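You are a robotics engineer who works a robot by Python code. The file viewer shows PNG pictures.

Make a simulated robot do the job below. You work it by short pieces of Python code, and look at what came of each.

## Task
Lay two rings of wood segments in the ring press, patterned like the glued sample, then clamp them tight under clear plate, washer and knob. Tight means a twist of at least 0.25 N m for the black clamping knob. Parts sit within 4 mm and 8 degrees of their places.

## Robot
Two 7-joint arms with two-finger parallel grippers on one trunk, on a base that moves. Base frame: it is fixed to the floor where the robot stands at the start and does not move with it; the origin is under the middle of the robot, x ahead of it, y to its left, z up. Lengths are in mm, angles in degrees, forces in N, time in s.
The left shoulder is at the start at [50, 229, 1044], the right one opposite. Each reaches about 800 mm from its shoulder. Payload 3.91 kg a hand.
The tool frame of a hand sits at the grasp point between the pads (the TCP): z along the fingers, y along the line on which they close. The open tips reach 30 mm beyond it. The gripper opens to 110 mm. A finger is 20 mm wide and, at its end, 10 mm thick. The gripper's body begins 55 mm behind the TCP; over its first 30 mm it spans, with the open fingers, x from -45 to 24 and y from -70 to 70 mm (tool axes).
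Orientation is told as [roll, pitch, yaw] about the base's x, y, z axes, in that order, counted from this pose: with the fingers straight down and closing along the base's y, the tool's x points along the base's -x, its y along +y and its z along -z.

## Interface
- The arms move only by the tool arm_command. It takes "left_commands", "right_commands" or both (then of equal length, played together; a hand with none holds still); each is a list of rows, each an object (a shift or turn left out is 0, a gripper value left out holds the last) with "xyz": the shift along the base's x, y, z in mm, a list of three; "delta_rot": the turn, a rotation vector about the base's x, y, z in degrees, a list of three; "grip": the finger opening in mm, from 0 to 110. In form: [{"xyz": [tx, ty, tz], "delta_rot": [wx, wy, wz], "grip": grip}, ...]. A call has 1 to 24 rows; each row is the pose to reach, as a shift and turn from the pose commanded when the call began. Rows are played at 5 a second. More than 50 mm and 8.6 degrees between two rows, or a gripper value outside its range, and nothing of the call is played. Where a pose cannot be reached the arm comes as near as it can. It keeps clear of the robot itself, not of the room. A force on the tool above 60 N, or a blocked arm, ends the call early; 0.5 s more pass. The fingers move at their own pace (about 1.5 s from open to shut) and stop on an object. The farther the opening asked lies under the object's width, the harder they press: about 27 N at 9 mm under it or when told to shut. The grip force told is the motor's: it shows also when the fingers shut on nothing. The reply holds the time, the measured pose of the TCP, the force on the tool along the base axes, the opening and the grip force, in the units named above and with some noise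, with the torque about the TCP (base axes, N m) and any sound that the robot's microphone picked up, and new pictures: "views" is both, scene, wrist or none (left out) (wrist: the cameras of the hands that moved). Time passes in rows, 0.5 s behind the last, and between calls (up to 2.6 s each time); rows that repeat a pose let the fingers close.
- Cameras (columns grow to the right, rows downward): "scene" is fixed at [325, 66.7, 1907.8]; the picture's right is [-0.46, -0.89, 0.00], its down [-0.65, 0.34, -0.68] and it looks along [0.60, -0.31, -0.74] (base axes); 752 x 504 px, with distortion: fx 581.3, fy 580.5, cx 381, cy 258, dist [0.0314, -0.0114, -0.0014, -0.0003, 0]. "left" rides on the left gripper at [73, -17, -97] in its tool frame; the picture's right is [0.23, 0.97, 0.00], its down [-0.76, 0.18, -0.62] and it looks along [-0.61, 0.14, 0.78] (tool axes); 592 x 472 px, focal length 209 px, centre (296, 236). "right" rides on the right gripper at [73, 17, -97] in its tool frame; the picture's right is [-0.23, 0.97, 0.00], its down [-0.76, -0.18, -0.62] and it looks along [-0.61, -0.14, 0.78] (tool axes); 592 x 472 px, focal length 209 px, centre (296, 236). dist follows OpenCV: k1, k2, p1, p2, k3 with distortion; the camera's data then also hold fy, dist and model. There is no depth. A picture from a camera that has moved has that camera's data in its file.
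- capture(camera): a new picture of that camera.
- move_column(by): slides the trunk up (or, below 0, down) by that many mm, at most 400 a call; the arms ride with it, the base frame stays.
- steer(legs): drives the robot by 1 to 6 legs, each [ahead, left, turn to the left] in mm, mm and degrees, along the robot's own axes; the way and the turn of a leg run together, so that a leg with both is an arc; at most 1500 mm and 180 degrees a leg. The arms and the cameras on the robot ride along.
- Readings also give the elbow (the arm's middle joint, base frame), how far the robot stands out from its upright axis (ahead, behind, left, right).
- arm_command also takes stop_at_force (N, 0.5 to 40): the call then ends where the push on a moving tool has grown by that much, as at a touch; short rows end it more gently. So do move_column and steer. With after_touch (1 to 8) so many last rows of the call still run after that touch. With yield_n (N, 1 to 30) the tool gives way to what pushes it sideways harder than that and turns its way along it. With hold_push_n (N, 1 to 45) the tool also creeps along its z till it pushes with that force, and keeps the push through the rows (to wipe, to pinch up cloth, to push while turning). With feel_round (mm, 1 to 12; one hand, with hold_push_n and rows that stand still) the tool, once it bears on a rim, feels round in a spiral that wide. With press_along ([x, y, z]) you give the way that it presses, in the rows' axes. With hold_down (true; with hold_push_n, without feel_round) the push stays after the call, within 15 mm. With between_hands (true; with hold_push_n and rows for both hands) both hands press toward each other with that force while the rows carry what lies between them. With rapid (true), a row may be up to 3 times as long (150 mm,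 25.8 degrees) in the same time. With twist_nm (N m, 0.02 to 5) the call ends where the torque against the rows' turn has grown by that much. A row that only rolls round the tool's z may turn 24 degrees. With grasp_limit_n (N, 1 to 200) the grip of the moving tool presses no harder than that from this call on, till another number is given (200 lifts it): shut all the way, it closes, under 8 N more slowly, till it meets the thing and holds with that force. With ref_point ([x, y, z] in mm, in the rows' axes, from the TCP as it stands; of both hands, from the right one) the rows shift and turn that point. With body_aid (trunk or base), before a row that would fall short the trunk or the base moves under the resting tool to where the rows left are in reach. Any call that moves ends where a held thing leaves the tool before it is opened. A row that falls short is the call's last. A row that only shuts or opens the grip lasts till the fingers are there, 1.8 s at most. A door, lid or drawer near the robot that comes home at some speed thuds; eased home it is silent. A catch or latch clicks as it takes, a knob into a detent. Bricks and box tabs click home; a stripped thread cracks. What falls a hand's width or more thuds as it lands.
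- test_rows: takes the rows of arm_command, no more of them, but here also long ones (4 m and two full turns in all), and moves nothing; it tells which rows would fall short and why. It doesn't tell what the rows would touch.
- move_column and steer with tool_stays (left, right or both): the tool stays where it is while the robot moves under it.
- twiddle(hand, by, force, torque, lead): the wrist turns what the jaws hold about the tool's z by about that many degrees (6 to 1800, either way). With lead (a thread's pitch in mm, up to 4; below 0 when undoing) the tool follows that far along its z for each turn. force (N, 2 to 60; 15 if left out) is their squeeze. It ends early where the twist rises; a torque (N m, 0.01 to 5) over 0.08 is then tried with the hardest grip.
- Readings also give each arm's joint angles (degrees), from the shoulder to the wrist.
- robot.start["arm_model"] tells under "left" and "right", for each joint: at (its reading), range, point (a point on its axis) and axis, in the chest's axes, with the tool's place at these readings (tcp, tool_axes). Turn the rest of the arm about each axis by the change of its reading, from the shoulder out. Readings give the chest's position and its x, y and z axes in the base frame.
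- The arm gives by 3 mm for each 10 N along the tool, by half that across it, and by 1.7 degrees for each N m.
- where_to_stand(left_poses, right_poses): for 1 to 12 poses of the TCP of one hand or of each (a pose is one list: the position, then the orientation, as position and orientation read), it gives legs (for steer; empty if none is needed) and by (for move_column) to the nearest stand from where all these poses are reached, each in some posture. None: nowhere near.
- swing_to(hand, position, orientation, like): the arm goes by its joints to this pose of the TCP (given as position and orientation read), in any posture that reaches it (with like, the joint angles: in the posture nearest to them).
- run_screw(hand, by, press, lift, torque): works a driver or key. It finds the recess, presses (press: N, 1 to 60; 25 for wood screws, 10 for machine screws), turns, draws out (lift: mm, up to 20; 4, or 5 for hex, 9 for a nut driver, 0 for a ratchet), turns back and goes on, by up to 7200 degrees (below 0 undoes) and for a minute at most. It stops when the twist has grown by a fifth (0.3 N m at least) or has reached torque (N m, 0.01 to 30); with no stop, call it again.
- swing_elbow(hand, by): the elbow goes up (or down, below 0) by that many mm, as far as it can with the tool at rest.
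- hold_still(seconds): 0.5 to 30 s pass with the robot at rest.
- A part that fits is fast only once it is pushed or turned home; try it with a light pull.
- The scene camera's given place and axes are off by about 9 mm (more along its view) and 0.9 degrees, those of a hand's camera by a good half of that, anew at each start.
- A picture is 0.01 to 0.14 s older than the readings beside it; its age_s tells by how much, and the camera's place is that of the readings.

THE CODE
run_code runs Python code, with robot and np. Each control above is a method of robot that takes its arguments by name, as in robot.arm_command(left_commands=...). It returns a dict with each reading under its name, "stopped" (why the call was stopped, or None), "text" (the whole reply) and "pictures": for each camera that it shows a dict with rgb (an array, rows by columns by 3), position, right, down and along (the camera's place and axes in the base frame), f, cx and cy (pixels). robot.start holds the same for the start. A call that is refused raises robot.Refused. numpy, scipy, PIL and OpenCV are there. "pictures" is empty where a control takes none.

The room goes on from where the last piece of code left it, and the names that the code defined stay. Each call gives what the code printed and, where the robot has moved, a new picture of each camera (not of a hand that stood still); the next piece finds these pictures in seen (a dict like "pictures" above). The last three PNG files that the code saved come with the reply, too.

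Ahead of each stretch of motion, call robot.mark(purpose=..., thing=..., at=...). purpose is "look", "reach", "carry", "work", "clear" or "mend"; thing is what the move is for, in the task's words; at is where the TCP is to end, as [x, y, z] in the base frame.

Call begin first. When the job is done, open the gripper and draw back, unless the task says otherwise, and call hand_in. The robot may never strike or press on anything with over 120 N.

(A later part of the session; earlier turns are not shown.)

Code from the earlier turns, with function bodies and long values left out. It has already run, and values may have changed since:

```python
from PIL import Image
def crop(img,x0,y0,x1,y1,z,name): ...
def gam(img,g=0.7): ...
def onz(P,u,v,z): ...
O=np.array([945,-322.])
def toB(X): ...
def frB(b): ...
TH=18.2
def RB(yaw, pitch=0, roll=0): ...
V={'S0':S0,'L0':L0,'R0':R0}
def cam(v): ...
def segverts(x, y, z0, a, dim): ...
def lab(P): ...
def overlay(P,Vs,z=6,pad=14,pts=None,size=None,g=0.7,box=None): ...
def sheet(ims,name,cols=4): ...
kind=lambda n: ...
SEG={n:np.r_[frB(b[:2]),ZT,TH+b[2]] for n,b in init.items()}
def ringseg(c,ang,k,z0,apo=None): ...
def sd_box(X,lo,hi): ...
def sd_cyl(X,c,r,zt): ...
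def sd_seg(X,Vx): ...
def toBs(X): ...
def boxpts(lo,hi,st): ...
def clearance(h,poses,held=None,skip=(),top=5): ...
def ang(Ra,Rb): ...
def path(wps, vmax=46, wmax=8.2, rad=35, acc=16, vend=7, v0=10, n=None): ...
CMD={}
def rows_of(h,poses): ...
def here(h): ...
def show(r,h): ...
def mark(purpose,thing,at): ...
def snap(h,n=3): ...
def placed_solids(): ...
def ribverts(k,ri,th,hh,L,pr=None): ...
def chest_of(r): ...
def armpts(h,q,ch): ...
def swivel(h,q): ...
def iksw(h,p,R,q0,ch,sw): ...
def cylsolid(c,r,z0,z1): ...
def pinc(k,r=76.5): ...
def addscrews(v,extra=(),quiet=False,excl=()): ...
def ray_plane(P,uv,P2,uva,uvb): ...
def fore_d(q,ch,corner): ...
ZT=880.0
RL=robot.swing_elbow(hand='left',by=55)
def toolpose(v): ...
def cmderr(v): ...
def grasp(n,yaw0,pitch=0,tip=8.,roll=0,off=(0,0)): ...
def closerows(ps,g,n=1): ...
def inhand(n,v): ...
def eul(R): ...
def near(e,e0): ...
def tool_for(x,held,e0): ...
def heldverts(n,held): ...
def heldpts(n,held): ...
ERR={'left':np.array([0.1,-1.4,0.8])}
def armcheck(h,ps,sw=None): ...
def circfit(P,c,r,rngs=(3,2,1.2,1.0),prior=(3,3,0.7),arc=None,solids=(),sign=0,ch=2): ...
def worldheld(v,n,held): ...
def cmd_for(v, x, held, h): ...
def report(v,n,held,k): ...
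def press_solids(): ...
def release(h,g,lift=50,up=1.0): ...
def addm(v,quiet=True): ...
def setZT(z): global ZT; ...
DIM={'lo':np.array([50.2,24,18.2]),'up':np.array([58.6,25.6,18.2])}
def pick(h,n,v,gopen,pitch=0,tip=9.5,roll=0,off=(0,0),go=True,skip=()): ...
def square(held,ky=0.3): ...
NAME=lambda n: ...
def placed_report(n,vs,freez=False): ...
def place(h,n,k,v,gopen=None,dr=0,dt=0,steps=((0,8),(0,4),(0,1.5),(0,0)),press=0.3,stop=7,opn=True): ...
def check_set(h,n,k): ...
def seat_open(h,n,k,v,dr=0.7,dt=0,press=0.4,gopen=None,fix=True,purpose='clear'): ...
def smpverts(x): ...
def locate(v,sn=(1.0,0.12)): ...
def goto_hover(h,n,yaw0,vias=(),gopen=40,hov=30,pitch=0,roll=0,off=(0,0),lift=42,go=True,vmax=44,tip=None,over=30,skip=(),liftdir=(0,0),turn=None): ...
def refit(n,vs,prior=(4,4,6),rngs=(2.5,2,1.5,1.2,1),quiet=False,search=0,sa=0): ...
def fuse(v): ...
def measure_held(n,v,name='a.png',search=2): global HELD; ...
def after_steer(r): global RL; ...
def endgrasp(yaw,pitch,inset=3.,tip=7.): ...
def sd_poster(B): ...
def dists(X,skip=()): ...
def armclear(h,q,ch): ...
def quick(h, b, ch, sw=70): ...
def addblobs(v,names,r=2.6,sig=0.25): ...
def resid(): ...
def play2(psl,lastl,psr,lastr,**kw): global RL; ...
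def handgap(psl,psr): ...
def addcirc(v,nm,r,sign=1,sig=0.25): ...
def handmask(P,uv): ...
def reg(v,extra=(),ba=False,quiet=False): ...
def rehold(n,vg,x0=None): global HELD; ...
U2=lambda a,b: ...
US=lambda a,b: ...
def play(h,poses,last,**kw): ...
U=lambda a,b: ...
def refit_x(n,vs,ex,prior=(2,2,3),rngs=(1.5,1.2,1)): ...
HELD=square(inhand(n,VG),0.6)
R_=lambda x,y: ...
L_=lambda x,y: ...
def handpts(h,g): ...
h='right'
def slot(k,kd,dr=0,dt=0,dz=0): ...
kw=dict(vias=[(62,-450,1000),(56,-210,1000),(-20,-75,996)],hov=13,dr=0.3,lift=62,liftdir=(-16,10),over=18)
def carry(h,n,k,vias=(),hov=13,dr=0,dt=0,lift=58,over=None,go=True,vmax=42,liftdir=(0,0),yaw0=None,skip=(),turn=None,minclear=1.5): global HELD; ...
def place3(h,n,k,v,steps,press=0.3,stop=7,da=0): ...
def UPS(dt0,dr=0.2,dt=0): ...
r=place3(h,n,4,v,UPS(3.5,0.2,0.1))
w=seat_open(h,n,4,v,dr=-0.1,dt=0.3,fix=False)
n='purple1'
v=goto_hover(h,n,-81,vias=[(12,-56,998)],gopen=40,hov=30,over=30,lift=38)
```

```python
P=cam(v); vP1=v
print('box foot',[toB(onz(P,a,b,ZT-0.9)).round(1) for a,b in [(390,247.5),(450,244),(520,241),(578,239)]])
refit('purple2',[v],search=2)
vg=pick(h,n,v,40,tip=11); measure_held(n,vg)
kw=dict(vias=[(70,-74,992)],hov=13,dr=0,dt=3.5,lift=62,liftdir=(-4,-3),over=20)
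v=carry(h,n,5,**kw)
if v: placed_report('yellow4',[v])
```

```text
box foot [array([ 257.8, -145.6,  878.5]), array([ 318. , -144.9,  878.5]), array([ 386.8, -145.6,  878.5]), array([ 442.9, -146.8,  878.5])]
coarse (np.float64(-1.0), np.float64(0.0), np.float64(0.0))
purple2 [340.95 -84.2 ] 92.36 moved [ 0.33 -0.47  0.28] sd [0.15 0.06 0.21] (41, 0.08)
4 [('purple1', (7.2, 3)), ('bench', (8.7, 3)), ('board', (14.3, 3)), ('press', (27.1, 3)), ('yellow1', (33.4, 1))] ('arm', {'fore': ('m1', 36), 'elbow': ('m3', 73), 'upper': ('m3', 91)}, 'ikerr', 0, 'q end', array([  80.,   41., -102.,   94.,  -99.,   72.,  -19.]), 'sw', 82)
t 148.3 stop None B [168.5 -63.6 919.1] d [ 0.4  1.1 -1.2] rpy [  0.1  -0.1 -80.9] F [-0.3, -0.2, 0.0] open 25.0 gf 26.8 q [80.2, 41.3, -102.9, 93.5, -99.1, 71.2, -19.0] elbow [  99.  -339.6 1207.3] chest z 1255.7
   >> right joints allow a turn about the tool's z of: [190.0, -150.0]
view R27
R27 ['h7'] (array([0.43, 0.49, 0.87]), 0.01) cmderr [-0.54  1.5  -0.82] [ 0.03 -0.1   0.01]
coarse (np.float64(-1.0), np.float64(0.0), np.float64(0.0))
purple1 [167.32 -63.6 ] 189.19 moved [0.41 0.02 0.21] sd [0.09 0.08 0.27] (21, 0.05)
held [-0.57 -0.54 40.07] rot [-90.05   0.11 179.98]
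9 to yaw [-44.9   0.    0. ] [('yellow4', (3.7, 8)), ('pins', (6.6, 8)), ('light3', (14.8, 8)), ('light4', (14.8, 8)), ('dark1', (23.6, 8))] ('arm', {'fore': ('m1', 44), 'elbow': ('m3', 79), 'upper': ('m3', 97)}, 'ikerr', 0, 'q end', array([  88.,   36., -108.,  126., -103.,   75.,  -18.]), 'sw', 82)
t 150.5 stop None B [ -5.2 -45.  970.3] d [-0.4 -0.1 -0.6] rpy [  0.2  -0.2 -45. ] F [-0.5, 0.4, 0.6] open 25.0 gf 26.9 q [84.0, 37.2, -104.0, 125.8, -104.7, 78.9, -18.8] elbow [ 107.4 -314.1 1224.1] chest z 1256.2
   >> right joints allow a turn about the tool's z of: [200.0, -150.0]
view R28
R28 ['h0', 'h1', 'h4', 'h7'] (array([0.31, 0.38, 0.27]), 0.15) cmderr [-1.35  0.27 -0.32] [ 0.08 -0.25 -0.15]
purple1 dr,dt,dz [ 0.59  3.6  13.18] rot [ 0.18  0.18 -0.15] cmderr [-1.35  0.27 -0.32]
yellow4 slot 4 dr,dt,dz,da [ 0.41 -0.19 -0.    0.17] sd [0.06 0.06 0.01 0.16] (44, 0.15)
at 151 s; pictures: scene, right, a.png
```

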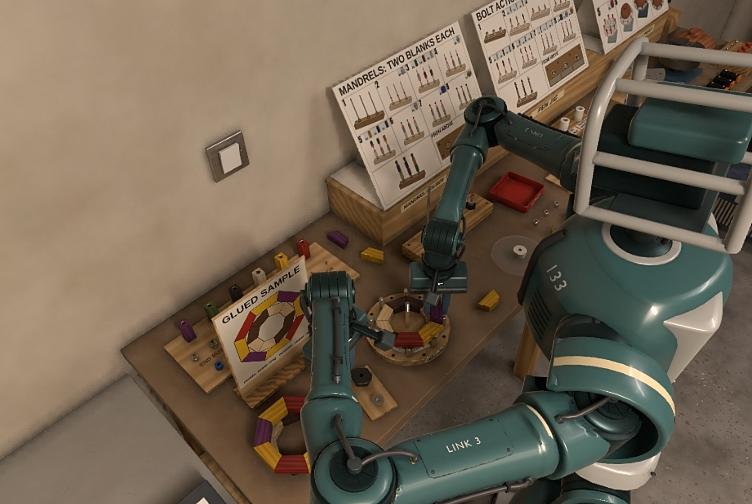

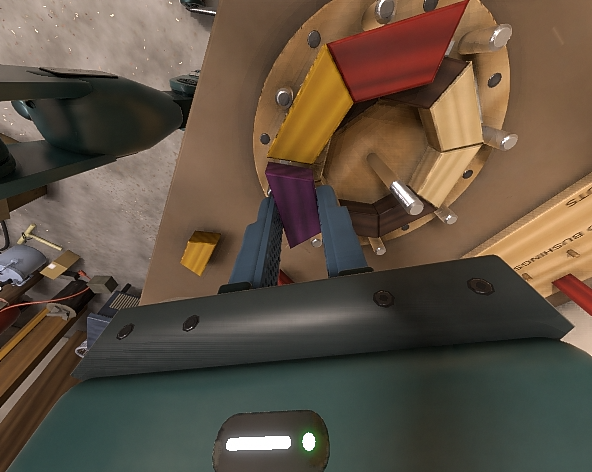

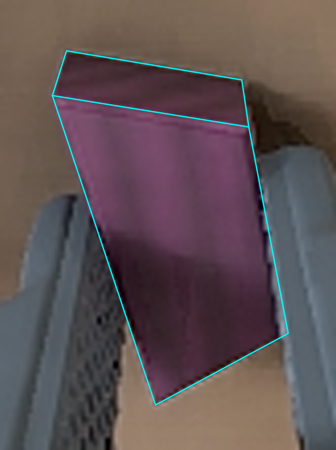

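```python
r=place3(h,n,5,v,UPS(3.3,0.2,-0.2)); print(r['stopped'])
v=check_set(h,n,5); placed_report('yellow4',[v]); placed_report('red2',[v])
crop(gam(V[v]['rgb']),240,0,500,260,4,'a.png')
```

```text
t 152.0 stop None B [ -7.1 -40.6 957.4] d [-0.6  1.4 -0.1] rpy [  0.   -0.2 -44.8] F [-0.9, -1.2, 3.2] open 25.0 gf 27.2 q [82.4, 36.1, -104.8, 124.5, -106.3, 78.1, -18.8] elbow [ 107.1 -312.4 1216.1] chest z 1256.2
   >> right joints allow a turn about the tool's z of: [210.0, -150.0]
None
view R29
R29 ['h0', 'h1', 'h4', 'h3'] (array([0.3 , 0.3 , 0.24]), 0.15) cmderr [-0.7   0.46  0.05] [-0.03 -0.33 -0.06]
purple1 dr,dt,dz [-0.21  0.39  0.07] rot [ 0.13 -0.06  0.09] cmderr [-0.7   0.46  0.05]
yellow4 slot 4 dr,dt,dz,da [ 0.12 -0.09  0.    0.39] sd [0.05 0.05 0.01 0.16] (41, 0.12)
red2 slot 3 dr,dt,dz,da [-0.19  0.27  0.    0.16] sd [0.04 0.07 0.01 0.09] (49, 0.15)
at 152 s; pictures: scene, right, a.png
```

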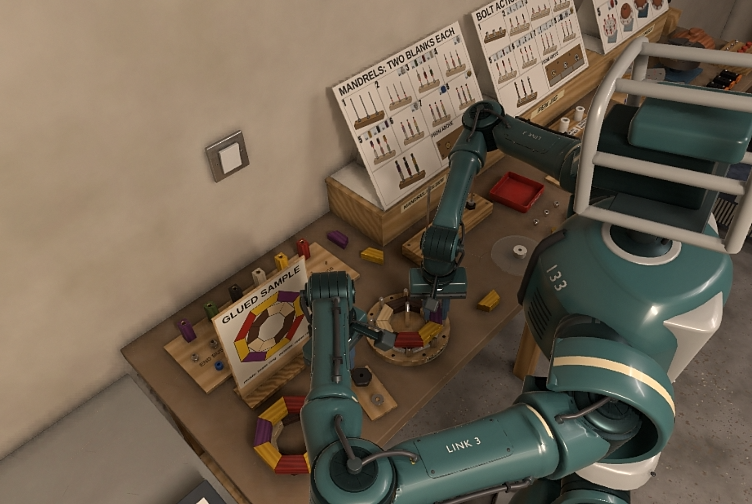

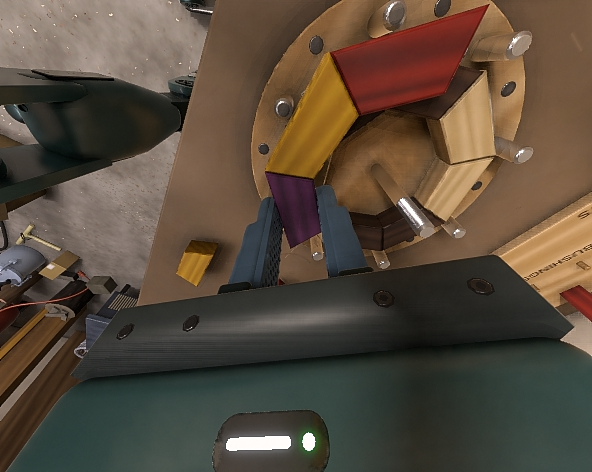

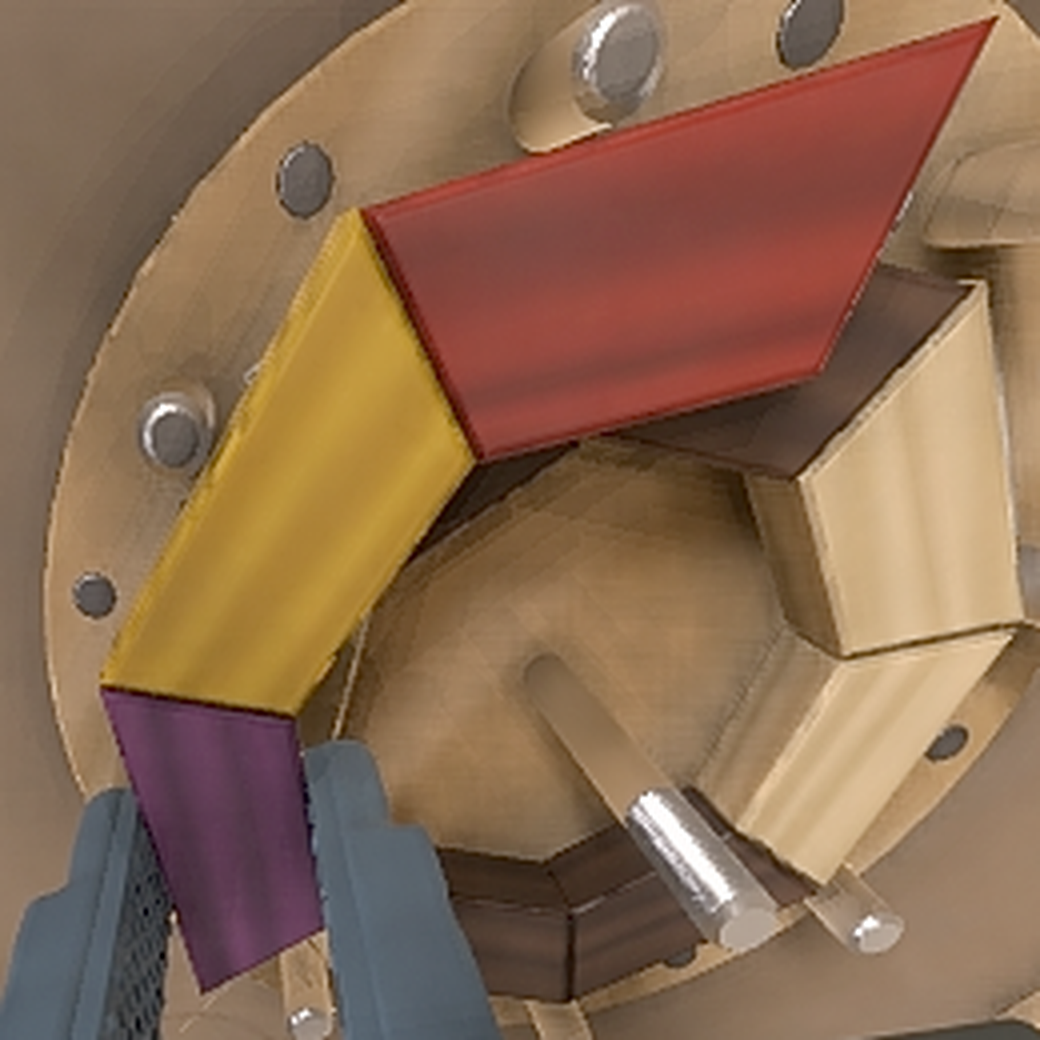

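```python
w=seat_open(h,n,5,v,dr=-0.2,dt=0.3,fix=False); placed_report(n,[w])
n='yellow3'
v=goto_hover(h,n,-68,vias=[(48,-200,992),(42,-370,985)],gopen=40,hov=30,over=26,lift=34,liftdir=(0,0))
if v:
    print(toB(SEG[n][:3]),SEG[n][3]-TH)
    im=refit(n,[v],search=4); Image.fromarray(im).save('a.png')
    Image.fromarray(gam(V[v]['rgb'])).resize((1184,944),Image.LANCZOS).save('b.png')
```

```text
t 152.6 stop None B [ -7.3 -41.6 956.4] d [-0.4  0.4 -1.1] rpy [ -0.1  -0.2 -44.8] F [-0.1, -0.2, 0.2] open 34.9 gf 0.0 q [82.3, 36.1, -104.9, 124.4, -106.4, 77.9, -18.9] elbow [ 107.1 -312.4 1216.1] chest z 1256.2
   >> right joints allow a turn about the tool's z of: [210.0, -150.0]
view R30
R30 ['h0', 'h1', 'h3', 'h4'] (array([0.29, 0.29, 0.24]), 0.13) cmderr [-0.56  0.41 -1.34] [ 0.02 -0.26 -0.03]
purple1 slot 5 dr,dt,dz,da [-0.14 -0.62  0.    0.32] sd [0.16 0.09 0.01 0.29] (26, 0.12)
17 to yaw [-68.3   0.    0. ] [('purple1', (3.9, 0)), ('pins', (10.7, 0)), ('yellow4', (11.2, 0)), ('light4', (18.9, 0)), ('light3', (19.0, 0))] ('arm', {'fore': ('m2', 107), 'elbow': ('m2', 80), 'upper': ('m2', 98)}, 'ikerr', 0, 'q end', array([  99.,  144., -113.,  117., -105.,   77., -110.]), 'sw', 86)
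t 156.5 stop None B [ -35.  -564.3  949.5] d [ 0.  -0.  -1.4] rpy [  0.1  -0.2 -68. ] F [0.2, 0.5, -0.4] open 40.4 gf 0.0 q [82.8, 138.7, -111.9, 116.7, -97.6, 63.5, -107.6] elbow [-303.7 -566.2 1274.2] chest z 1255.8
   >> right joints allow a turn about the tool's z of: [280.0, -60.0]
view R31
R31 [] None cmderr [-0.33  0.24 -0.31] [ 0.02 -0.2   0.22]
[ -35.7 -563.1  879.4] -158.27465669334916
coarse (np.float64(0.0), np.float64(-1.0), np.float64(0.0))
yellow3 [ -35.52 -564.5 ] -158.38 moved [ 0.58 -0.29 -0.1 ] sd [0.1  0.11 0.31] (28, 0.12)
at 156 s; pictures: scene, right, a.png, b.png
```

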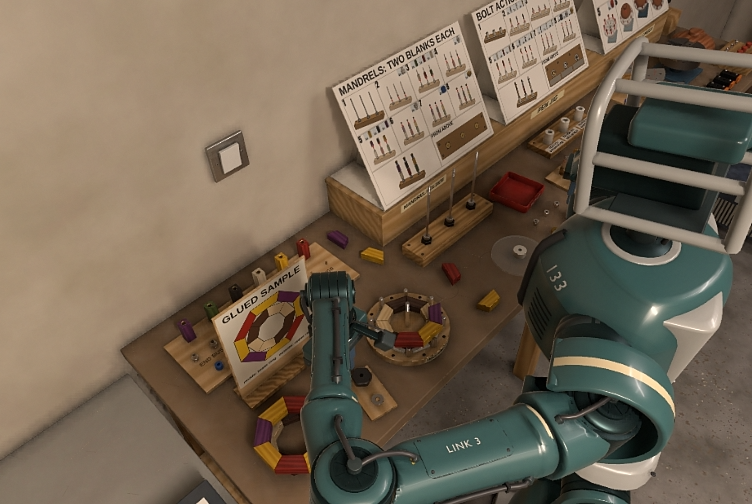

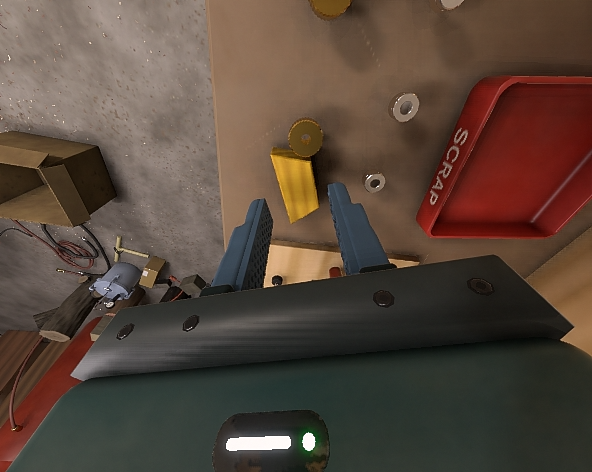

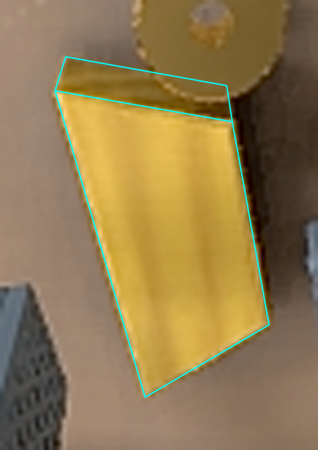

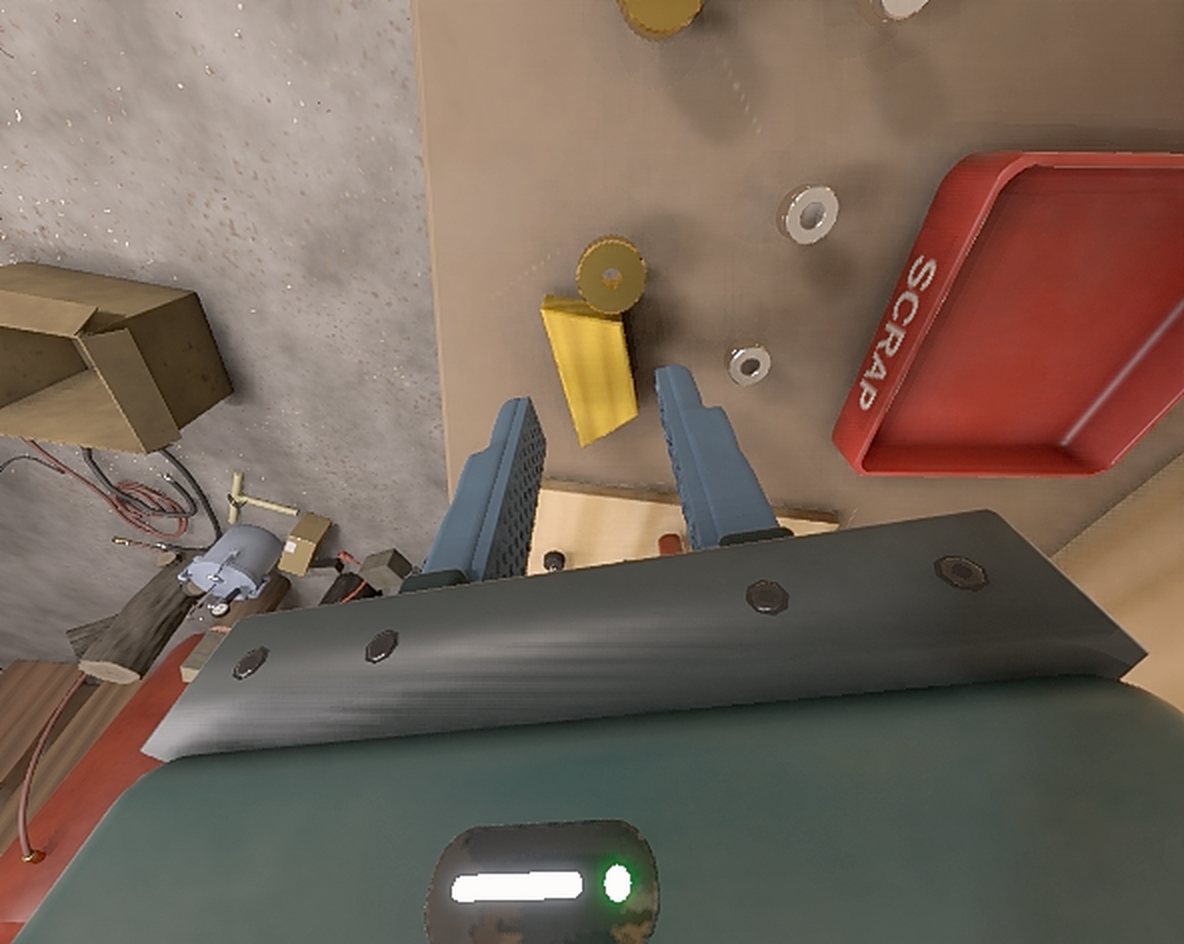

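```python
vg=pick(h,n,v,40,tip=11); measure_held(n,vg)
kw=dict(vias=[(46,-370,990),(52,-210,995)],hov=13,dr=0,dt=3.5,lift=64,liftdir=(0,-3),over=20)
v=carry(h,n,6,**kw)
if v: placed_report('purple1',[v])
```

```text
4 [('yellow3', (7.2, 3)), ('bench', (8.7, 3)), ('bushC', (15.2, 3)), ('nutB', (17.4, 1)), ('penparts', (38.1, 3))] ('arm', {'fore': ('m3', 230), 'elbow': ('m3', 454), 'upper': ('m2', 348)}, 'ikerr', 0, 'q end', array([  87.,  137., -119.,  114., -101.,   62., -107.]), 'sw', 70)
t 158.5 stop None B [ -35.3 -564.8  919. ] d [ 0.  -0.  -1.4] rpy [  0.1  -0.1 -68.6] F [-0.6, -0.6, 0.7] open 24.9 gf 27.4 q [84.2, 135.9, -118.1, 114.1, -100.3, 58.9, -105.8] elbow [-293.3 -569.4 1265.3] chest z 1255.8
   >> right joints allow a turn about the tool's z of: [280.0, -60.0]
view R32
R32 [] None cmderr [-0.36  0.48 -0.68] [-0.02 -0.17 -0.07]
coarse (np.float64(-1.0), np.float64(-1.0), np.float64(0.0))
yellow3 [ -35.9  -564.57] -158.44 moved [ 0.53  0.7  -0.06] sd [0.1  0.1  0.28] (18, 0.06)
held [-0.05 -0.59 40.33] rot [-90.24   0.12 179.88]
18 to yaw [ 0.1  0.1 -0. ] [('purple1', (4.2, 17)), ('nutB', (6.1, 0)), ('pins', (6.6, 17)), ('light4', (14.8, 17)), ('dark1', (15.3, 17))] ('arm', {'fore': ('m2', 113), 'elbow': ('m2', 157), 'upper': ('m2', 175)}, 'ikerr', 0, 'q end', array([ 103.,   37., -124.,  122.,  -95.,   62.,  -71.]), 'sw', 67)
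t 162.6 stop None B [ 38.4 -59.6 971.3] d [0.4 0.6 0.1] rpy [ 0.  -0.3 -0.2] F [0.8, -0.3, -0.5] open 24.9 gf 27.1 q [80.9, 43.3, -98.9, 121.7, -104.0, 80.8, -74.3] elbow [  99.6 -348.7 1212.1] chest z 1253.5
   >> right joints allow a turn about the tool's z of: [250.0, -100.0]
view R33
R33 ['h0', 'h1', 'h4', 'h5'] (array([0.34, 0.31, 0.32]), 0.19) cmderr [-0.94  0.25 -0.31] [ 0.07 -0.02 -0.29]
yellow3 dr,dt,dz [ 0.6   3.38 13.19] rot [ 0.04  0.06 -0.29] cmderr [-0.94  0.25 -0.31]
purple1 slot 5 dr,dt,dz,da [-0.03 -0.59  0.    0.1 ] sd [0.08 0.05 0.01 0.22] (39, 0.1)
at 163 s; pictures: scene, right, a.png
```

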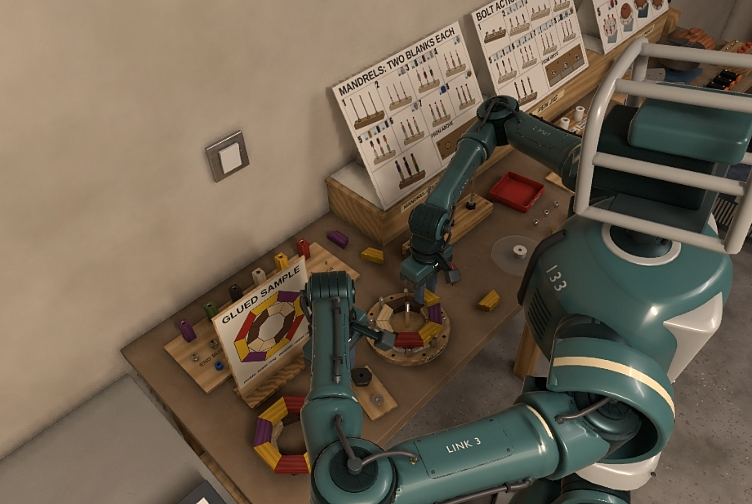

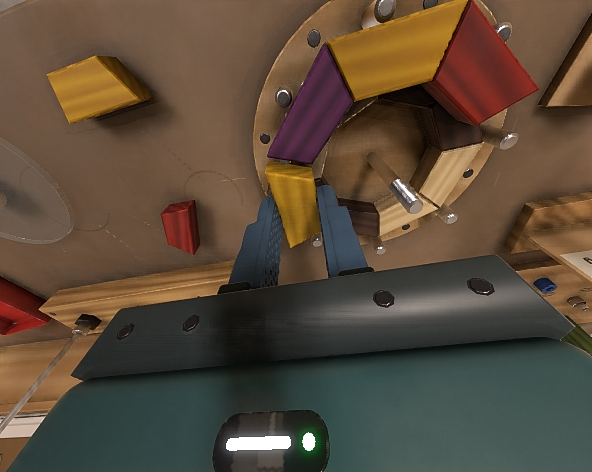

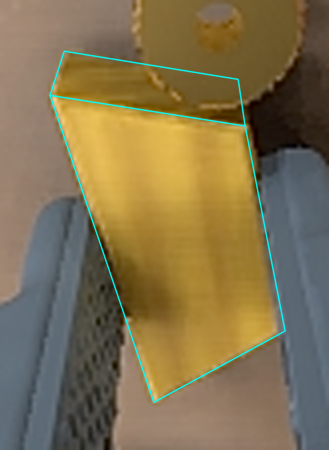

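```python
r=place3(h,n,6,v,UPS(3.0,0.2,-0.6)); print(r['stopped'])
v=check_set(h,n,6); placed_report('purple1',[v]); placed_report('yellow4',[v])
crop(gam(V[v]['rgb']),240,0,560,260,3,'a.png')
```

```text
t 163.9 stop None B [ 33.3 -58.9 957.3] d [-0.8  0.4 -0.4] rpy [ 0.1 -0.3  0.3] F [0.9, -0.2, 0.8] open 24.9 gf 26.8 q [79.4, 42.8, -99.9, 121.4, -106.1, 79.7, -74.0] elbow [  97.7 -346.9 1207.8] chest z 1253.5
   >> right joints allow a turn about the tool's z of: [250.0, -100.0]
None
view R34
R34 ['h4', 'h5'] (array([0.34, 0.33, 0.39]), 0.08) cmderr [-0.46  0.3   0.05] [ 0.16 -0.06 -0.07]
yellow3 dr,dt,dz [ 0.25 -0.08  0.06] rot [0.07 0.07 0.22] cmderr [-0.46  0.3   0.05]
purple1 slot 5 dr,dt,dz,da [-0.05 -1.43  0.    0.23] sd [0.06 0.04 0.01 0.16] (40, 0.1)
yellow4 slot 4 dr,dt,dz,da [0.22 0.13 0.   0.2 ] sd [0.03 0.05 0.01 0.08] (47, 0.06)
at 164 s; pictures: scene, right, a.png
```

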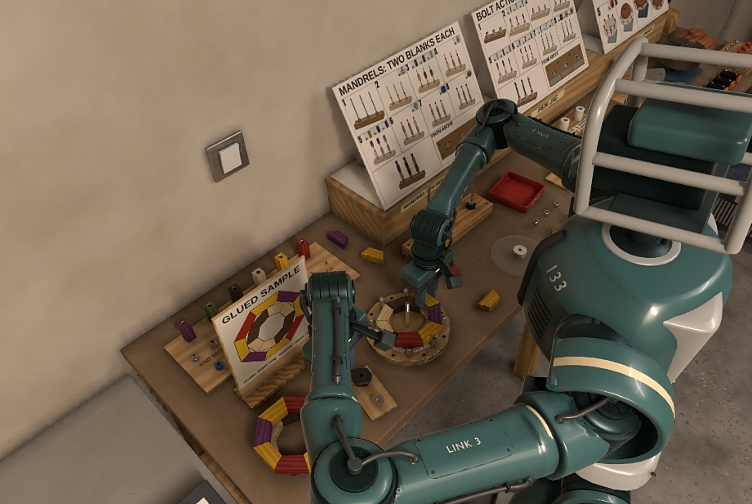

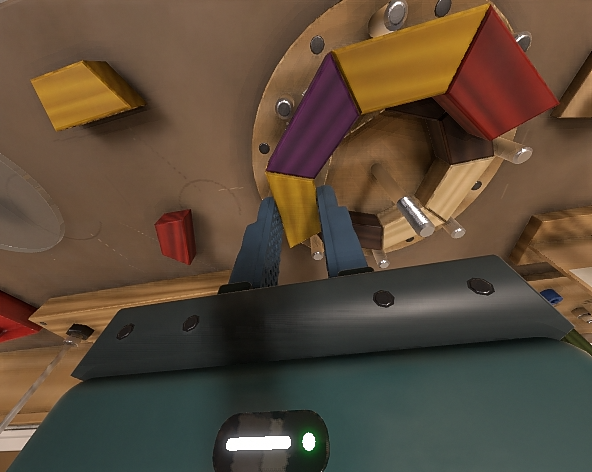

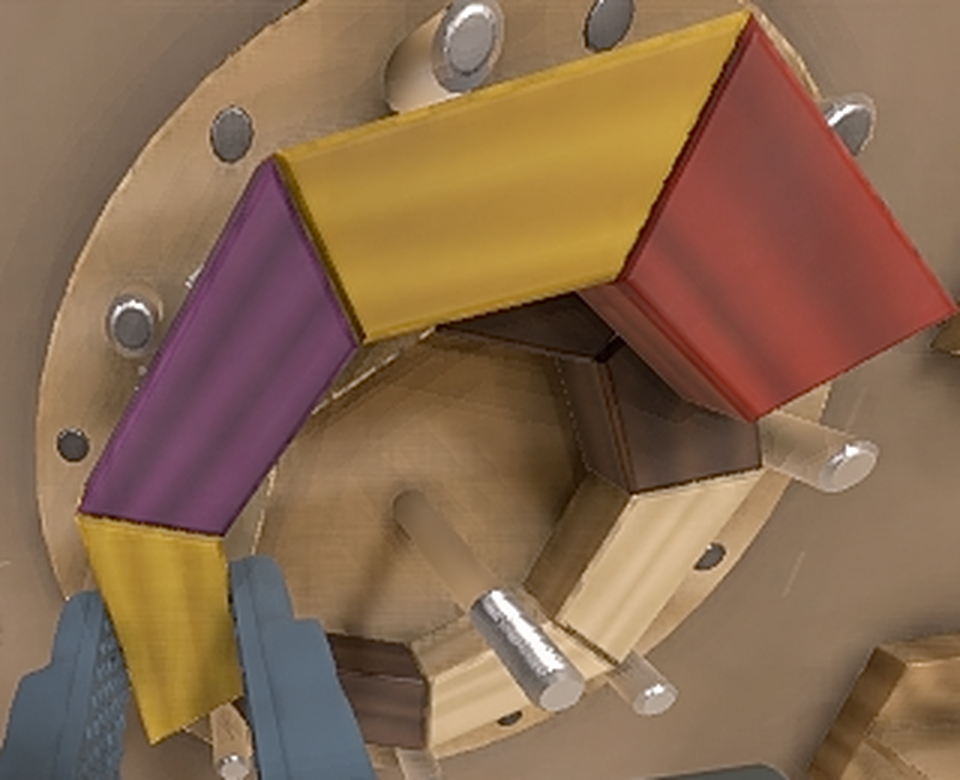

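```python
w=seat_open(h,n,6,v,dr=0.25,dt=-0.1,fix=False); placed_report(n,[w])
n='red1'
v=goto_hover(h,n,-24,vias=[],gopen=40,hov=30,over=32,lift=32)
if v:
    print(toB(SEG[n][:3]),SEG[n][3]-TH)
    im=refit(n,[v],search=3); Image.fromarray(im).save('a.png')
```

```text
t 164.5 stop None B [ 33.4 -59.4 955.7] d [-0.5 -0.  -2. ] rpy [ 0.1 -0.2  0.3] F [1.1, 0.3, 0.0] open 34.9 gf 0.1 q [79.3, 42.8, -100.0, 121.4, -106.2, 79.6, -74.0] elbow [  97.8 -348.  1208.1] chest z 1253.5
   >> right joints allow a turn about the tool's z of: [250.0, -100.0]
view R35
R35 ['h4'] (array([0.33, 0.34, 1.  ]), 0.02) cmderr [-0.65  0.06 -1.18] [ 0.08  0.01 -0.05]
yellow3 slot 6 dr,dt,dz,da [-0.06 -0.41 -0.    0.2 ] sd [0.13 0.08 0.01 0.25] (28, 0.11)
8 to yaw [-24.5   0.    0. ] [('yellow3', (3.8, 0)), ('pins', (9.8, 0)), ('purple1', (12.0, 0)), ('light4', (18.1, 0)), ('dark1', (18.7, 0))] ('arm', {'fore': ('m1', 73), 'elbow': ('m3', 75), 'upper': ('m3', 93)}, 'ikerr', 0, 'q end', array([  65.,   71.,  -86.,  129., -110.,   79.,  -70.]), 'sw', 88)
t 166.6 stop None B [  64.6 -189.8  950.8] d [-0.8  0.2 -0.1] rpy [  0.2  -0.4 -24.6] F [-0.1, 0.4, 0.5] open 39.8 gf 0.0 q [78.8, 70.1, -102.5, 129.0, -108.4, 74.8, -68.1] elbow [  31.4 -475.5 1224.6] chest z 1250.9
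   >> right joints allow a turn about the tool's z of: [240.0, -100.0]
view R36
R36 ['h6', 'hub'] (array([0.3 , 0.5 , 0.28]), 0.08) cmderr [-0.57  0.23 -0.48] [ 0.15 -0.38 -0.06]
[  64.6 -189.   879.4] 65.51110406470711
coarse (np.float64(0.0), np.float64(0.0), np.float64(0.0))
red1 [  64.77 -189.  ] 65.54 moved [0.12 0.08 0.03] sd [0.1  0.08 0.3 ] (29, 0.09)
at 167 s; pictures: scene, right, a.png
```

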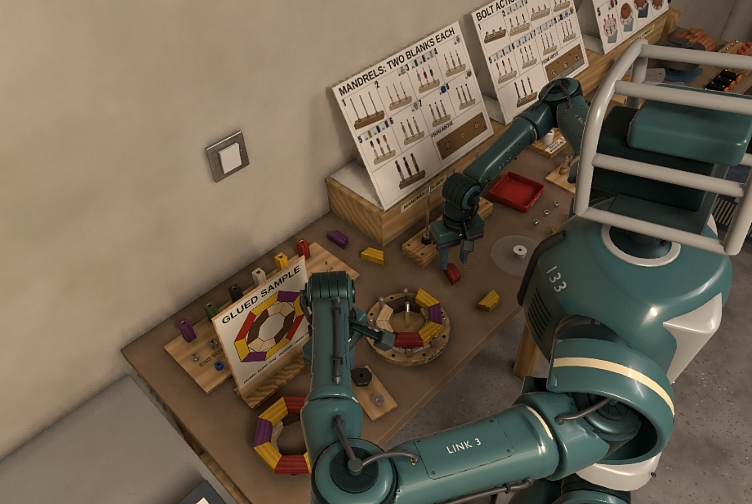

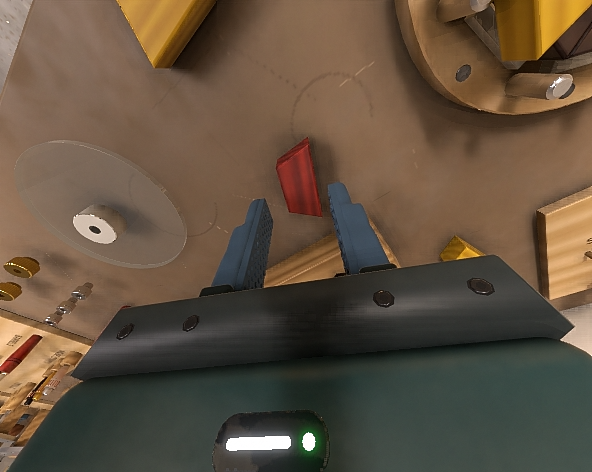

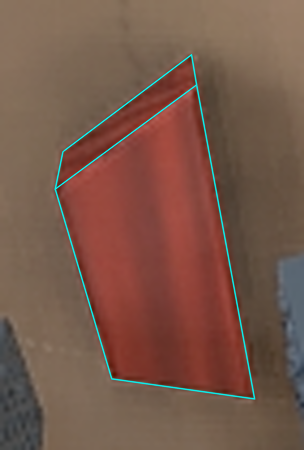

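```python
vg=pick(h,n,v,40,tip=11); measure_held(n,vg)
kw=dict(vias=[],hov=13,dr=0,dt=3.2,lift=68,liftdir=(0,3),over=22,yaw0=-135,turn=[0.12,1])
v=carry(h,n,7,**kw)
if v: placed_report('yellow3',[v])
```

```text
4 [('red1', (7.2, 3)), ('bench', (8.7, 3)), ('m1', (40.6, 3)), ('mbase', (40.8, 3)), ('press', (67.9, 3))] ('arm', {'fore': ('m1', 61), 'elbow': ('m3', 130), 'upper': ('m3', 148)}, 'ikerr', 0, 'q end', array([  72.,   69., -100.,  126., -112.,   73.,  -68.]), 'sw', 83)
t 168.6 stop None B [  64.7 -188.7  921.1] d [-0.7  0.6  0.5] rpy [  0.1  -0.4 -24.6] F [-0.2, 0.4, -0.8] open 24.8 gf 26.4 q [75.0, 68.2, -104.1, 126.2, -112.4, 71.3, -67.4] elbow [  37.  -468.7 1214.4] chest z 1250.9
   >> right joints allow a turn about the tool's z of: [240.0, -100.0]
view R37
R37 ['h6', 'hub'] (array([0.25, 0.49, 0.25]), 0.04) cmderr [-0.52  0.15 -0.09] [ 0.16 -0.35 -0.12]
coarse (np.float64(0.0), np.float64(0.0), np.float64(0.0))
red1 [  64.7  -189.33] 65.41 moved [ 0.03 -0.34 -0.13] sd [0.1  0.14 0.4 ] (20, 0.06)
held [ 0.22 -0.39 41.09] rot [  90.07   -0.2  -179.67]
17 to yaw [-134.9    0.3    0. ] [('yellow3', (3.8, 16)), ('pins', (6.6, 16)), ('dark1', (15.3, 16)), ('dark4', (15.3, 16)), ('light2', (23.1, 16))] ('arm', {'fore': ('m1', 64), 'elbow': ('m2', 101), 'upper': ('m2', 119)}, 'ikerr', 0, 'q end', array([  89.,   40., -106.,  112.,  -97.,   75.,   54.]), 'sw', 81)
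t 172.5 stop None B [ 78.9 -40.2 970.2] d [ 0.2  0.9 -1.8] rpy [   0.2   -0.7 -134.9] F [0.7, -0.6, -0.7] open 24.8 gf 26.6 q [77.8, 40.7, -92.7, 111.8, -102.3, 84.1, 52.3] elbow [  98.1 -336.7 1196.5] chest z 1253.2
   >> right joints allow a turn about the tool's z of: [120.0, -220.0]
view R38
R38 ['h0', 'h1', 'h2', 'h7', 'm1', 'm2'] (array([0.27, 0.3 , 0.17]), 0.38) cmderr [ 0.4   0.34 -1.11] [-0.31 -0.12  0.1 ]
red1 dr,dt,dz [ 1.68  3.17 12.39] rot [-0.23 -0.24  0.1 ] cmderr [ 0.4   0.34 -1.11]
yellow3 slot 6 dr,dt,dz,da [ 0.3   0.39 -0.   -0.92] sd [0.48 0.2  0.01 0.46] (14, 0.03)
at 172 s; pictures: scene, right, a.png
```

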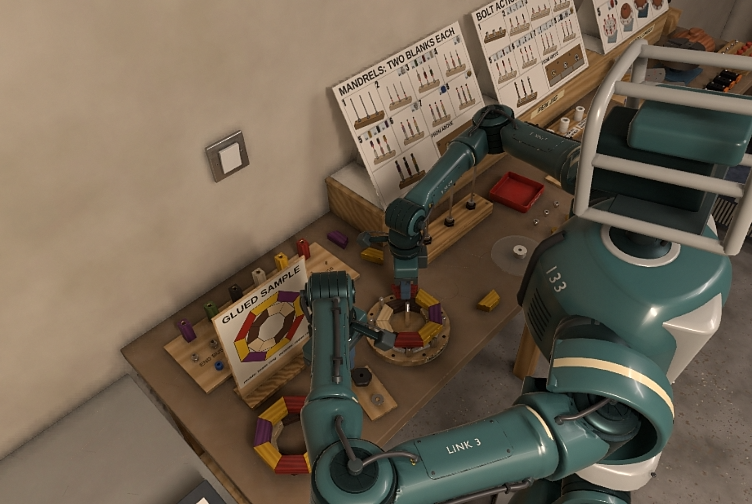

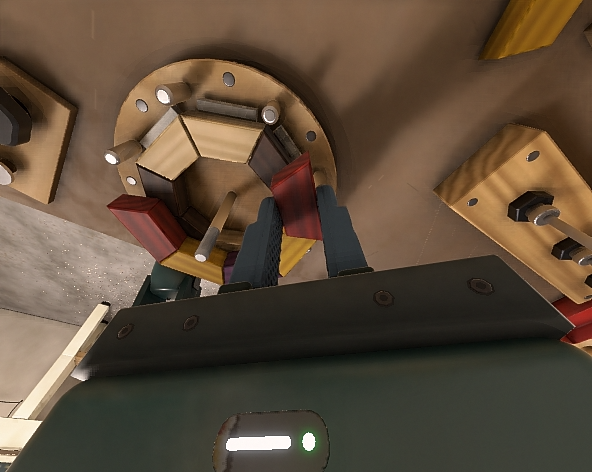

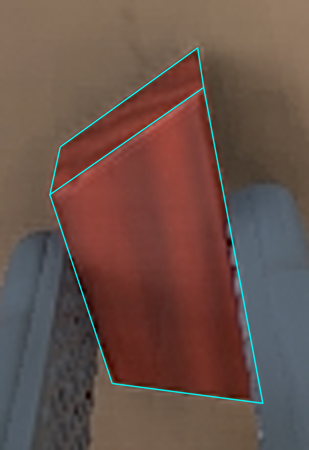

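```python
st=((-0.5,2.8,10.8),(-0.7,2.2,7.5),(-0.4,1.3,4),(0.1,0.2,1.5),(0.2,-0.4,0.5),(0.2,-0.4,0))
r=place3(h,n,7,v,st); print(r['stopped'])
v=check_set(h,n,7)
crop(gam(V[v]['rgb']),90,40,370,300,3.5,'a.png')
```

```text
t 173.9 stop None B [ 74.8 -42.5 958.6] d [-0.1  0.2 -0.7] rpy [   0.    -0.4 -135.1] F [-0.2, -0.6, 0.0] open 24.8 gf 27.5 q [76.3, 40.8, -93.4, 111.9, -104.0, 82.7, 52.8] elbow [  95.5 -336.6 1191.8] chest z 1253.2
   >> right joints allow a turn about the tool's z of: [120.0, -220.0]
None
view R39
R39 ['h0', 'h2', 'h7', 'm1', 'm2'] (array([0.24, 0.29, 0.18]), 0.36) cmderr [ 0.8   1.07 -0.54] [-0.39 -0.04 -0.02]
red1 dr,dt,dz [0.2  0.35 0.27] rot [-0.1   0.03 -0.11] cmderr [ 0.8   1.07 -0.54]
Traceback (most recent call last):
  File "code124", line 4, in <module>
    crop(gam(V[v]['rgb']),90,40,370,300,3.5,'a.png')
    ~~~~^^^^^^^^^^^^^^^^^^^^^^^^^^^^^^^^^^^^^^^^^^^^
  File "code1", line 11, in crop
    im=Image.fromarray(img[y0:y1,x0:x1]).resize(((x1-x0)*z,(y1-y0)*z),Image.LANCZOS); im.save(name)
TypeError: 'float' object cannot be interpreted as an integer
at 174 s; pictures: scene, right
```

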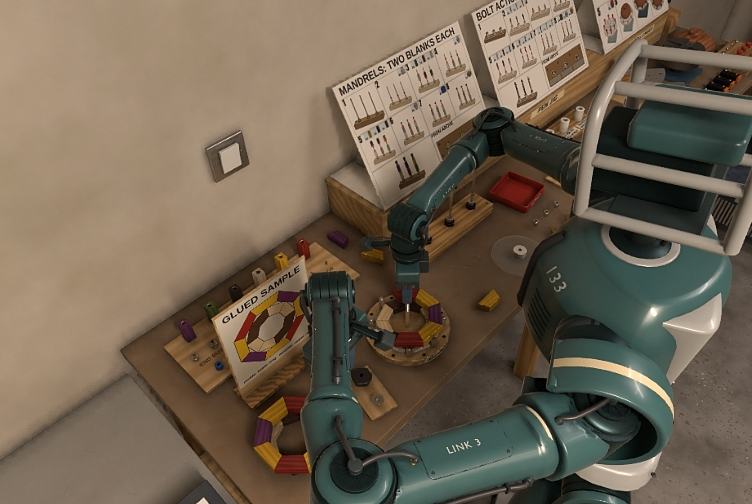

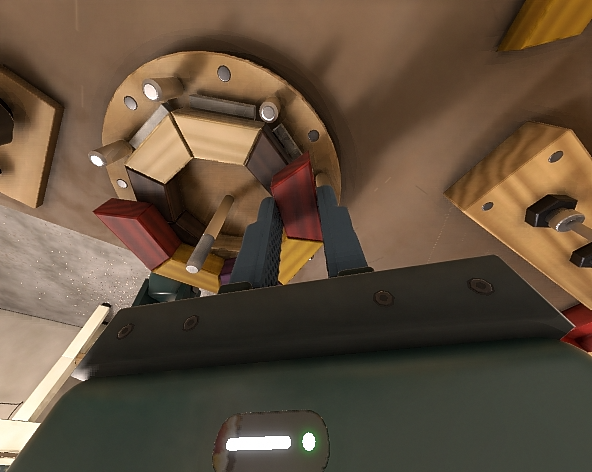

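```python
w=seat_open(h,n,7,v,dr=0.2,dt=0.3,fix=False); placed_report(n,[w])
n='yellow2'
def tr(h,ps): 
    return robot.test_rows(**{h+'_commands':rows_of(h,ps)})['text']
p,e=grasp(n,-90,0,11)
for dz in [60,45,30,15,0]:
    ps=[(frB((40,-110,1000)),RB(-110),40),(p+[0,0,dz],RB(*e),40)]
    print(dz,tr(h,ps)[:400]); print(armcheck(h,[ps[0],ps[0],ps[1]]))
```

```text
t 174.5 stop None B [ 74.7 -42.4 958.5] d [-0.2  0.2 -0.8] rpy [  -0.1   -0.4 -135. ] F [0.2, 0.4, -1.2] open 35.1 gf 0.2 q [76.3, 40.8, -93.4, 111.8, -104.0, 82.7, 52.8] elbow [  95.5 -336.6 1191.8] chest z 1253.2
   >> right joints allow a turn about the tool's z of: [120.0, -220.0]
view R40
R40 ['h0', 'h1', 'h2', 'h7', 'm1', 'm2'] (array([0.24, 0.28, 0.15]), 0.5) cmderr [ 0.91  1.09 -0.87] [-0.33 -0.05  0.02]
red1 slot 7 dr,dt,dz,da [ 0.24  0.36  0.   -0.09] sd [0.09 0.1  0.01 0.24] (32, 0.17)
60 right hand would fall short: row 2 (row 2: joint 4 at its end (1 is at the shoulder); short by 38.0 mm and 6.0 degrees; the last pose is in reach with the trunk moved by -250.0 mm; with body_aid the robot looks for a place from which the rows are in reach)
('arm', {'fore': ('m3', 114), 'elbow': ('m3', 87), 'upper': ('m3', 105)}, 'ikerr', 25.2, 'q end', array([  66.,   63.,  -90.,  144., -109.,   88.,   16.]), 'sw', 93)
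45 right hand would fall short: row 2 (row 2: joint 4 at its end (1 is at the shoulder); short by 34.0 mm and 6.0 degrees; the last pose is in reach with the trunk moved by -250.0 mm; with body_aid the robot looks for a place from which the rows are in reach)
('arm', {'fore': ('m3', 114), 'elbow': ('m3', 87), 'upper': ('m3', 105)}, 'ikerr', 20.3, 'q end', array([  65.,   64.,  -93.,  144., -114.,   85.,   17.]), 'sw', 92)
30 right hand would fall short: row 2 (row 2: joint 4 at its end (1 is at the shoulder); short by 28.0 mm and 4.0 degrees; the last pose is in reach with the trunk moved by -300.0 mm; with body_aid the robot looks for a place from which the rows are in reach)
('arm', {'fore': ('m3', 114), 'elbow': ('m3', 87), 'upper': ('m3', 105)}, 'ikerr', 14.6, 'q end', array([  63.,   64.,  -95.,  144., -118.,   84.,   17.]), 'sw', 91)
15 right hand would fall short: row 2 (row 2: joint 4 at its end (1 is at the shoulder); short by 17.0 mm and 3.0 degrees; the last pose is in reach with the trunk moved by -300.0 mm; with body_aid the robot looks for a place from which the rows are in reach)
('arm', {'fore': ('m3', 114), 'elbow': ('m3', 87), 'upper': ('m3', 105)}, 'ikerr', 8.2, 'q end', array([  60.,   64.,  -96.,  144., -123.,   82.,   18.]), 'sw', 91)
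0 every row is in reach
('arm', {'fore': ('m3', 114), 'elbow': ('m3', 87), 'upper': ('m3', 105)}, 'ikerr', 0.9, 'q end', array([  57.,   64.,  -97.,  144., -128.,   81.,   19.]), 'sw', 91)
at 175 s; pictures: scene, right
```

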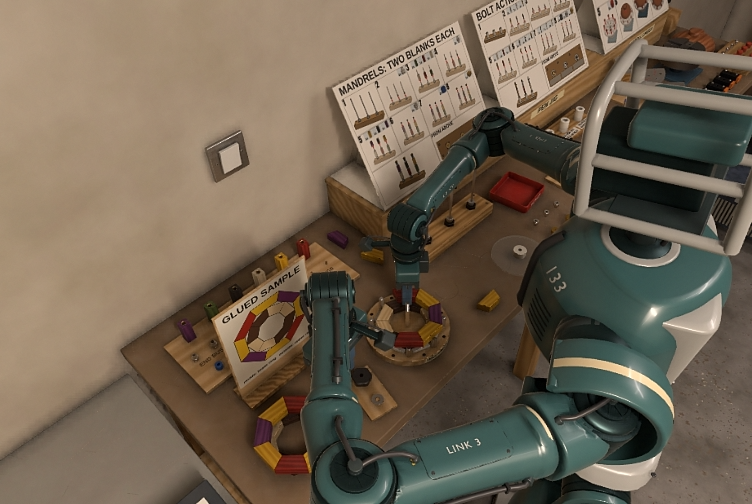

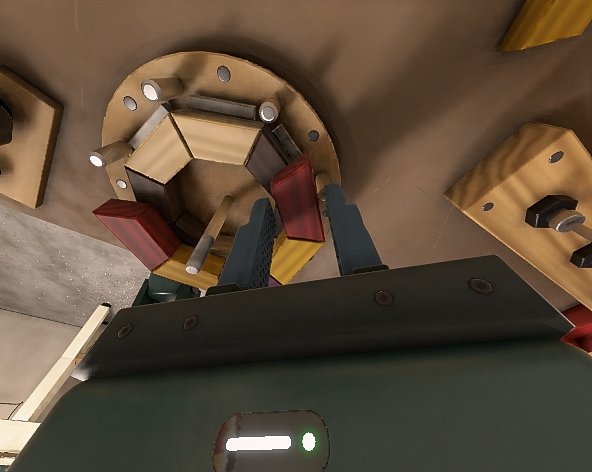

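```python
q0=np.array(RL['right_joint angles']); cp,cR=chest_of(RL)
def chk(p,e,dzc=0,sw=80):
    ch=(cp+[0,0,dzc],cR); q,er=iksw('right',p,RB(*e),q0,ch,sw); return er,q.round(0),armclear('right',q,ch)
for dzc in(0,28):
    print('trunk',dzc)
    for n_,y_,off in[('yellow2',-90,(0,0)),('purple2',2,(0,3)),('yellow1',22,(0,18))]:
        p,e=grasp(n_,y_,0,11,0,off)
        for dz in(0,20,60): print(n_,dz,*chk(p+[0,0,dz],e,dzc))
    for z in(915,950,980): print('plate',z,*chk(frB((-11.6,-348.8,z)),(-60,0,0),dzc))
P=cam(vP1)
for z in (886,887,888,889): print(z,[toB(onz(P,a,b,z)).round(1) for a,b in[(372,141.5),(590,125.5),(386,2)]])
print([toB(onz(P,a,b,ZT-.9)).round(1) for a,b in[(367,138),(381,2)]])
crop(gam(P['rgb']),350,110,440,170,10,'a.png')
```

```text
trunk 0
yellow2 0 0.9 [  79.   61. -120.  144. -127.   72.   26.] {'fore': ('m3', 125), 'elbow': ('m3', 104), 'upper': ('m3', 122)}
yellow2 20 10.4 [  85.   60. -121.  144. -120.   72.   24.] {'fore': ('m3', 131), 'elbow': ('m3', 112), 'upper': ('m3', 130)}
yellow2 60 25.2 [  92.   60. -117.  144. -106.   75.   20.] {'fore': ('m2', 146), 'elbow': ('m3', 130), 'upper': ('m3', 148)}
purple2 0 0.0 [  79.   24.  -99.   37.  -85.   74. -144.] {'fore': ('poster', 16), 'elbow': ('m1', 59), 'upper': ('m1', 77)}
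purple2 20 0.0 [  81.   25. -100.   40.  -85.   75. -142.] {'fore': ('poster', 20), 'elbow': ('m2', 69), 'upper': ('m2', 87)}
purple2 60 0.0 [  86.   27. -100.   44.  -84.   79. -140.] {'fore': ('poster', 30), 'elbow': ('m2', 86), 'upper': ('m2', 104)}
yellow1 0 0.0 [  81.   41. -102.   81.  -94.   71. -135.] {'fore': ('m1', 31), 'elbow': ('m3', 76), 'upper': ('m3', 94)}
yellow1 20 0.0 [  84.   42. -103.   83.  -93.   72. -135.] {'fore': ('m1', 46), 'elbow': ('m3', 85), 'upper': ('m3', 103)}
yellow1 60 0.0 [  89.   43. -103.   85.  -90.   76. -134.] {'fore': ('m1', 78), 'elbow': ('m3', 103), 'upper': ('m3', 121)}
plate 915 0.0 [ 104.  114. -140.  139. -123.   71.  -62.] {'fore': ('m3', 136), 'elbow': ('m3', 339), 'upper': ('m3', 328)}
plate 950 0.0 [  94.  114. -125.  143. -116.   74.  -62.] {'fore': ('m3', 144), 'elbow': ('m3', 351), 'upper': ('m3', 335)}
plate 980 5.1 [  87.  115. -112.  144. -108.   76.  -63.] {'fore': ('m3', 148), 'elbow': ('m3', 359), 'upper': ('m3', 339)}
trunk 28
yellow2 0 0.0 [  73.   60. -120.  140. -132.   71.   26.] {'fore': ('m3', 131), 'elbow': ('m3', 112), 'upper': ('m3', 130)}
yellow2 20 0.0 [  77.   61. -120.  143. -128.   72.   26.] {'fore': ('m3', 140), 'elbow': ('m3', 122), 'upper': ('m3', 140)}
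yellow2 60 15.4 [  87.   60. -121.  144. -115.   73.   23.] {'fore': ('m2', 156), 'elbow': ('m3', 141), 'upper': ('m3', 159)}
purple2 0 0.0 [  76.   21.  -99.   31.  -85.   71. -147.] {'fore': ('poster', 19), 'elbow': ('m1', 68), 'upper': ('m1', 86)}
purple2 20 0.0 [  78.   23.  -99.   35.  -85.   73. -144.] {'fore': ('poster', 22), 'elbow': ('m1', 79), 'upper': ('m1', 97)}
purple2 60 0.0 [  82.   26. -100.   42.  -85.   76. -141.] {'fore': ('poster', 31), 'elbow': ('m2', 99), 'upper': ('m2', 117)}
yellow1 0 0.0 [  77.   40. -102.   78.  -96.   68. -136.] {'fore': ('m1', 36), 'elbow': ('m2', 87), 'upper': ('m2', 105)}
yellow1 20 0.0 [  80.   41. -102.   80.  -95.   70. -135.] {'fore': ('m1', 51), 'elbow': ('m3', 97), 'upper': ('m3', 115)}
yellow1 60 0.0 [  85.   42. -103.   83.  -92.   73. -135.] {'fore': ('m1', 82), 'elbow': ('m3', 116), 'upper': ('m3', 134)}
plate 915 0.0 [ 105.  110. -147.  135. -127.   65.  -58.] {'fore': ('m3', 136), 'elbow': ('m3', 332), 'upper': ('m3', 330)}
plate 950 0.0 [ 102.  114. -137.  140. -122.   72.  -62.] {'fore': ('m3', 144), 'elbow': ('m3', 351), 'upper': ('m3', 342)}
plate 980 0.0 [  94.  115. -124.  143. -116.   74.  -62.] {'fore': ('m3', 155), 'elbow': ('m3', 362), 'upper': ('m3', 348)}
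886 [array([221. , -37.3, 886. ]), array([364.8, -37.4, 886. ]), array([218. ,  29.3, 886. ])]
887 [array([220.7, -37. , 887. ]), array([363.5, -37.1, 887. ]), array([217.7,  29.2, 887. ])]
888 [array([220.4, -36.8, 888. ]), array([362.3, -36.9, 888. ]), array([217.4,  29. , 888. ])]
889 [array([220.1, -36.5, 889. ]), array([361.1, -36.6, 889. ]), array([217.1,  28.9, 889. ])]
[array([219.4, -36.7, 878.5]), array([217.6,  30.7, 878.5])]
at 175 s; pictures: a.png
```

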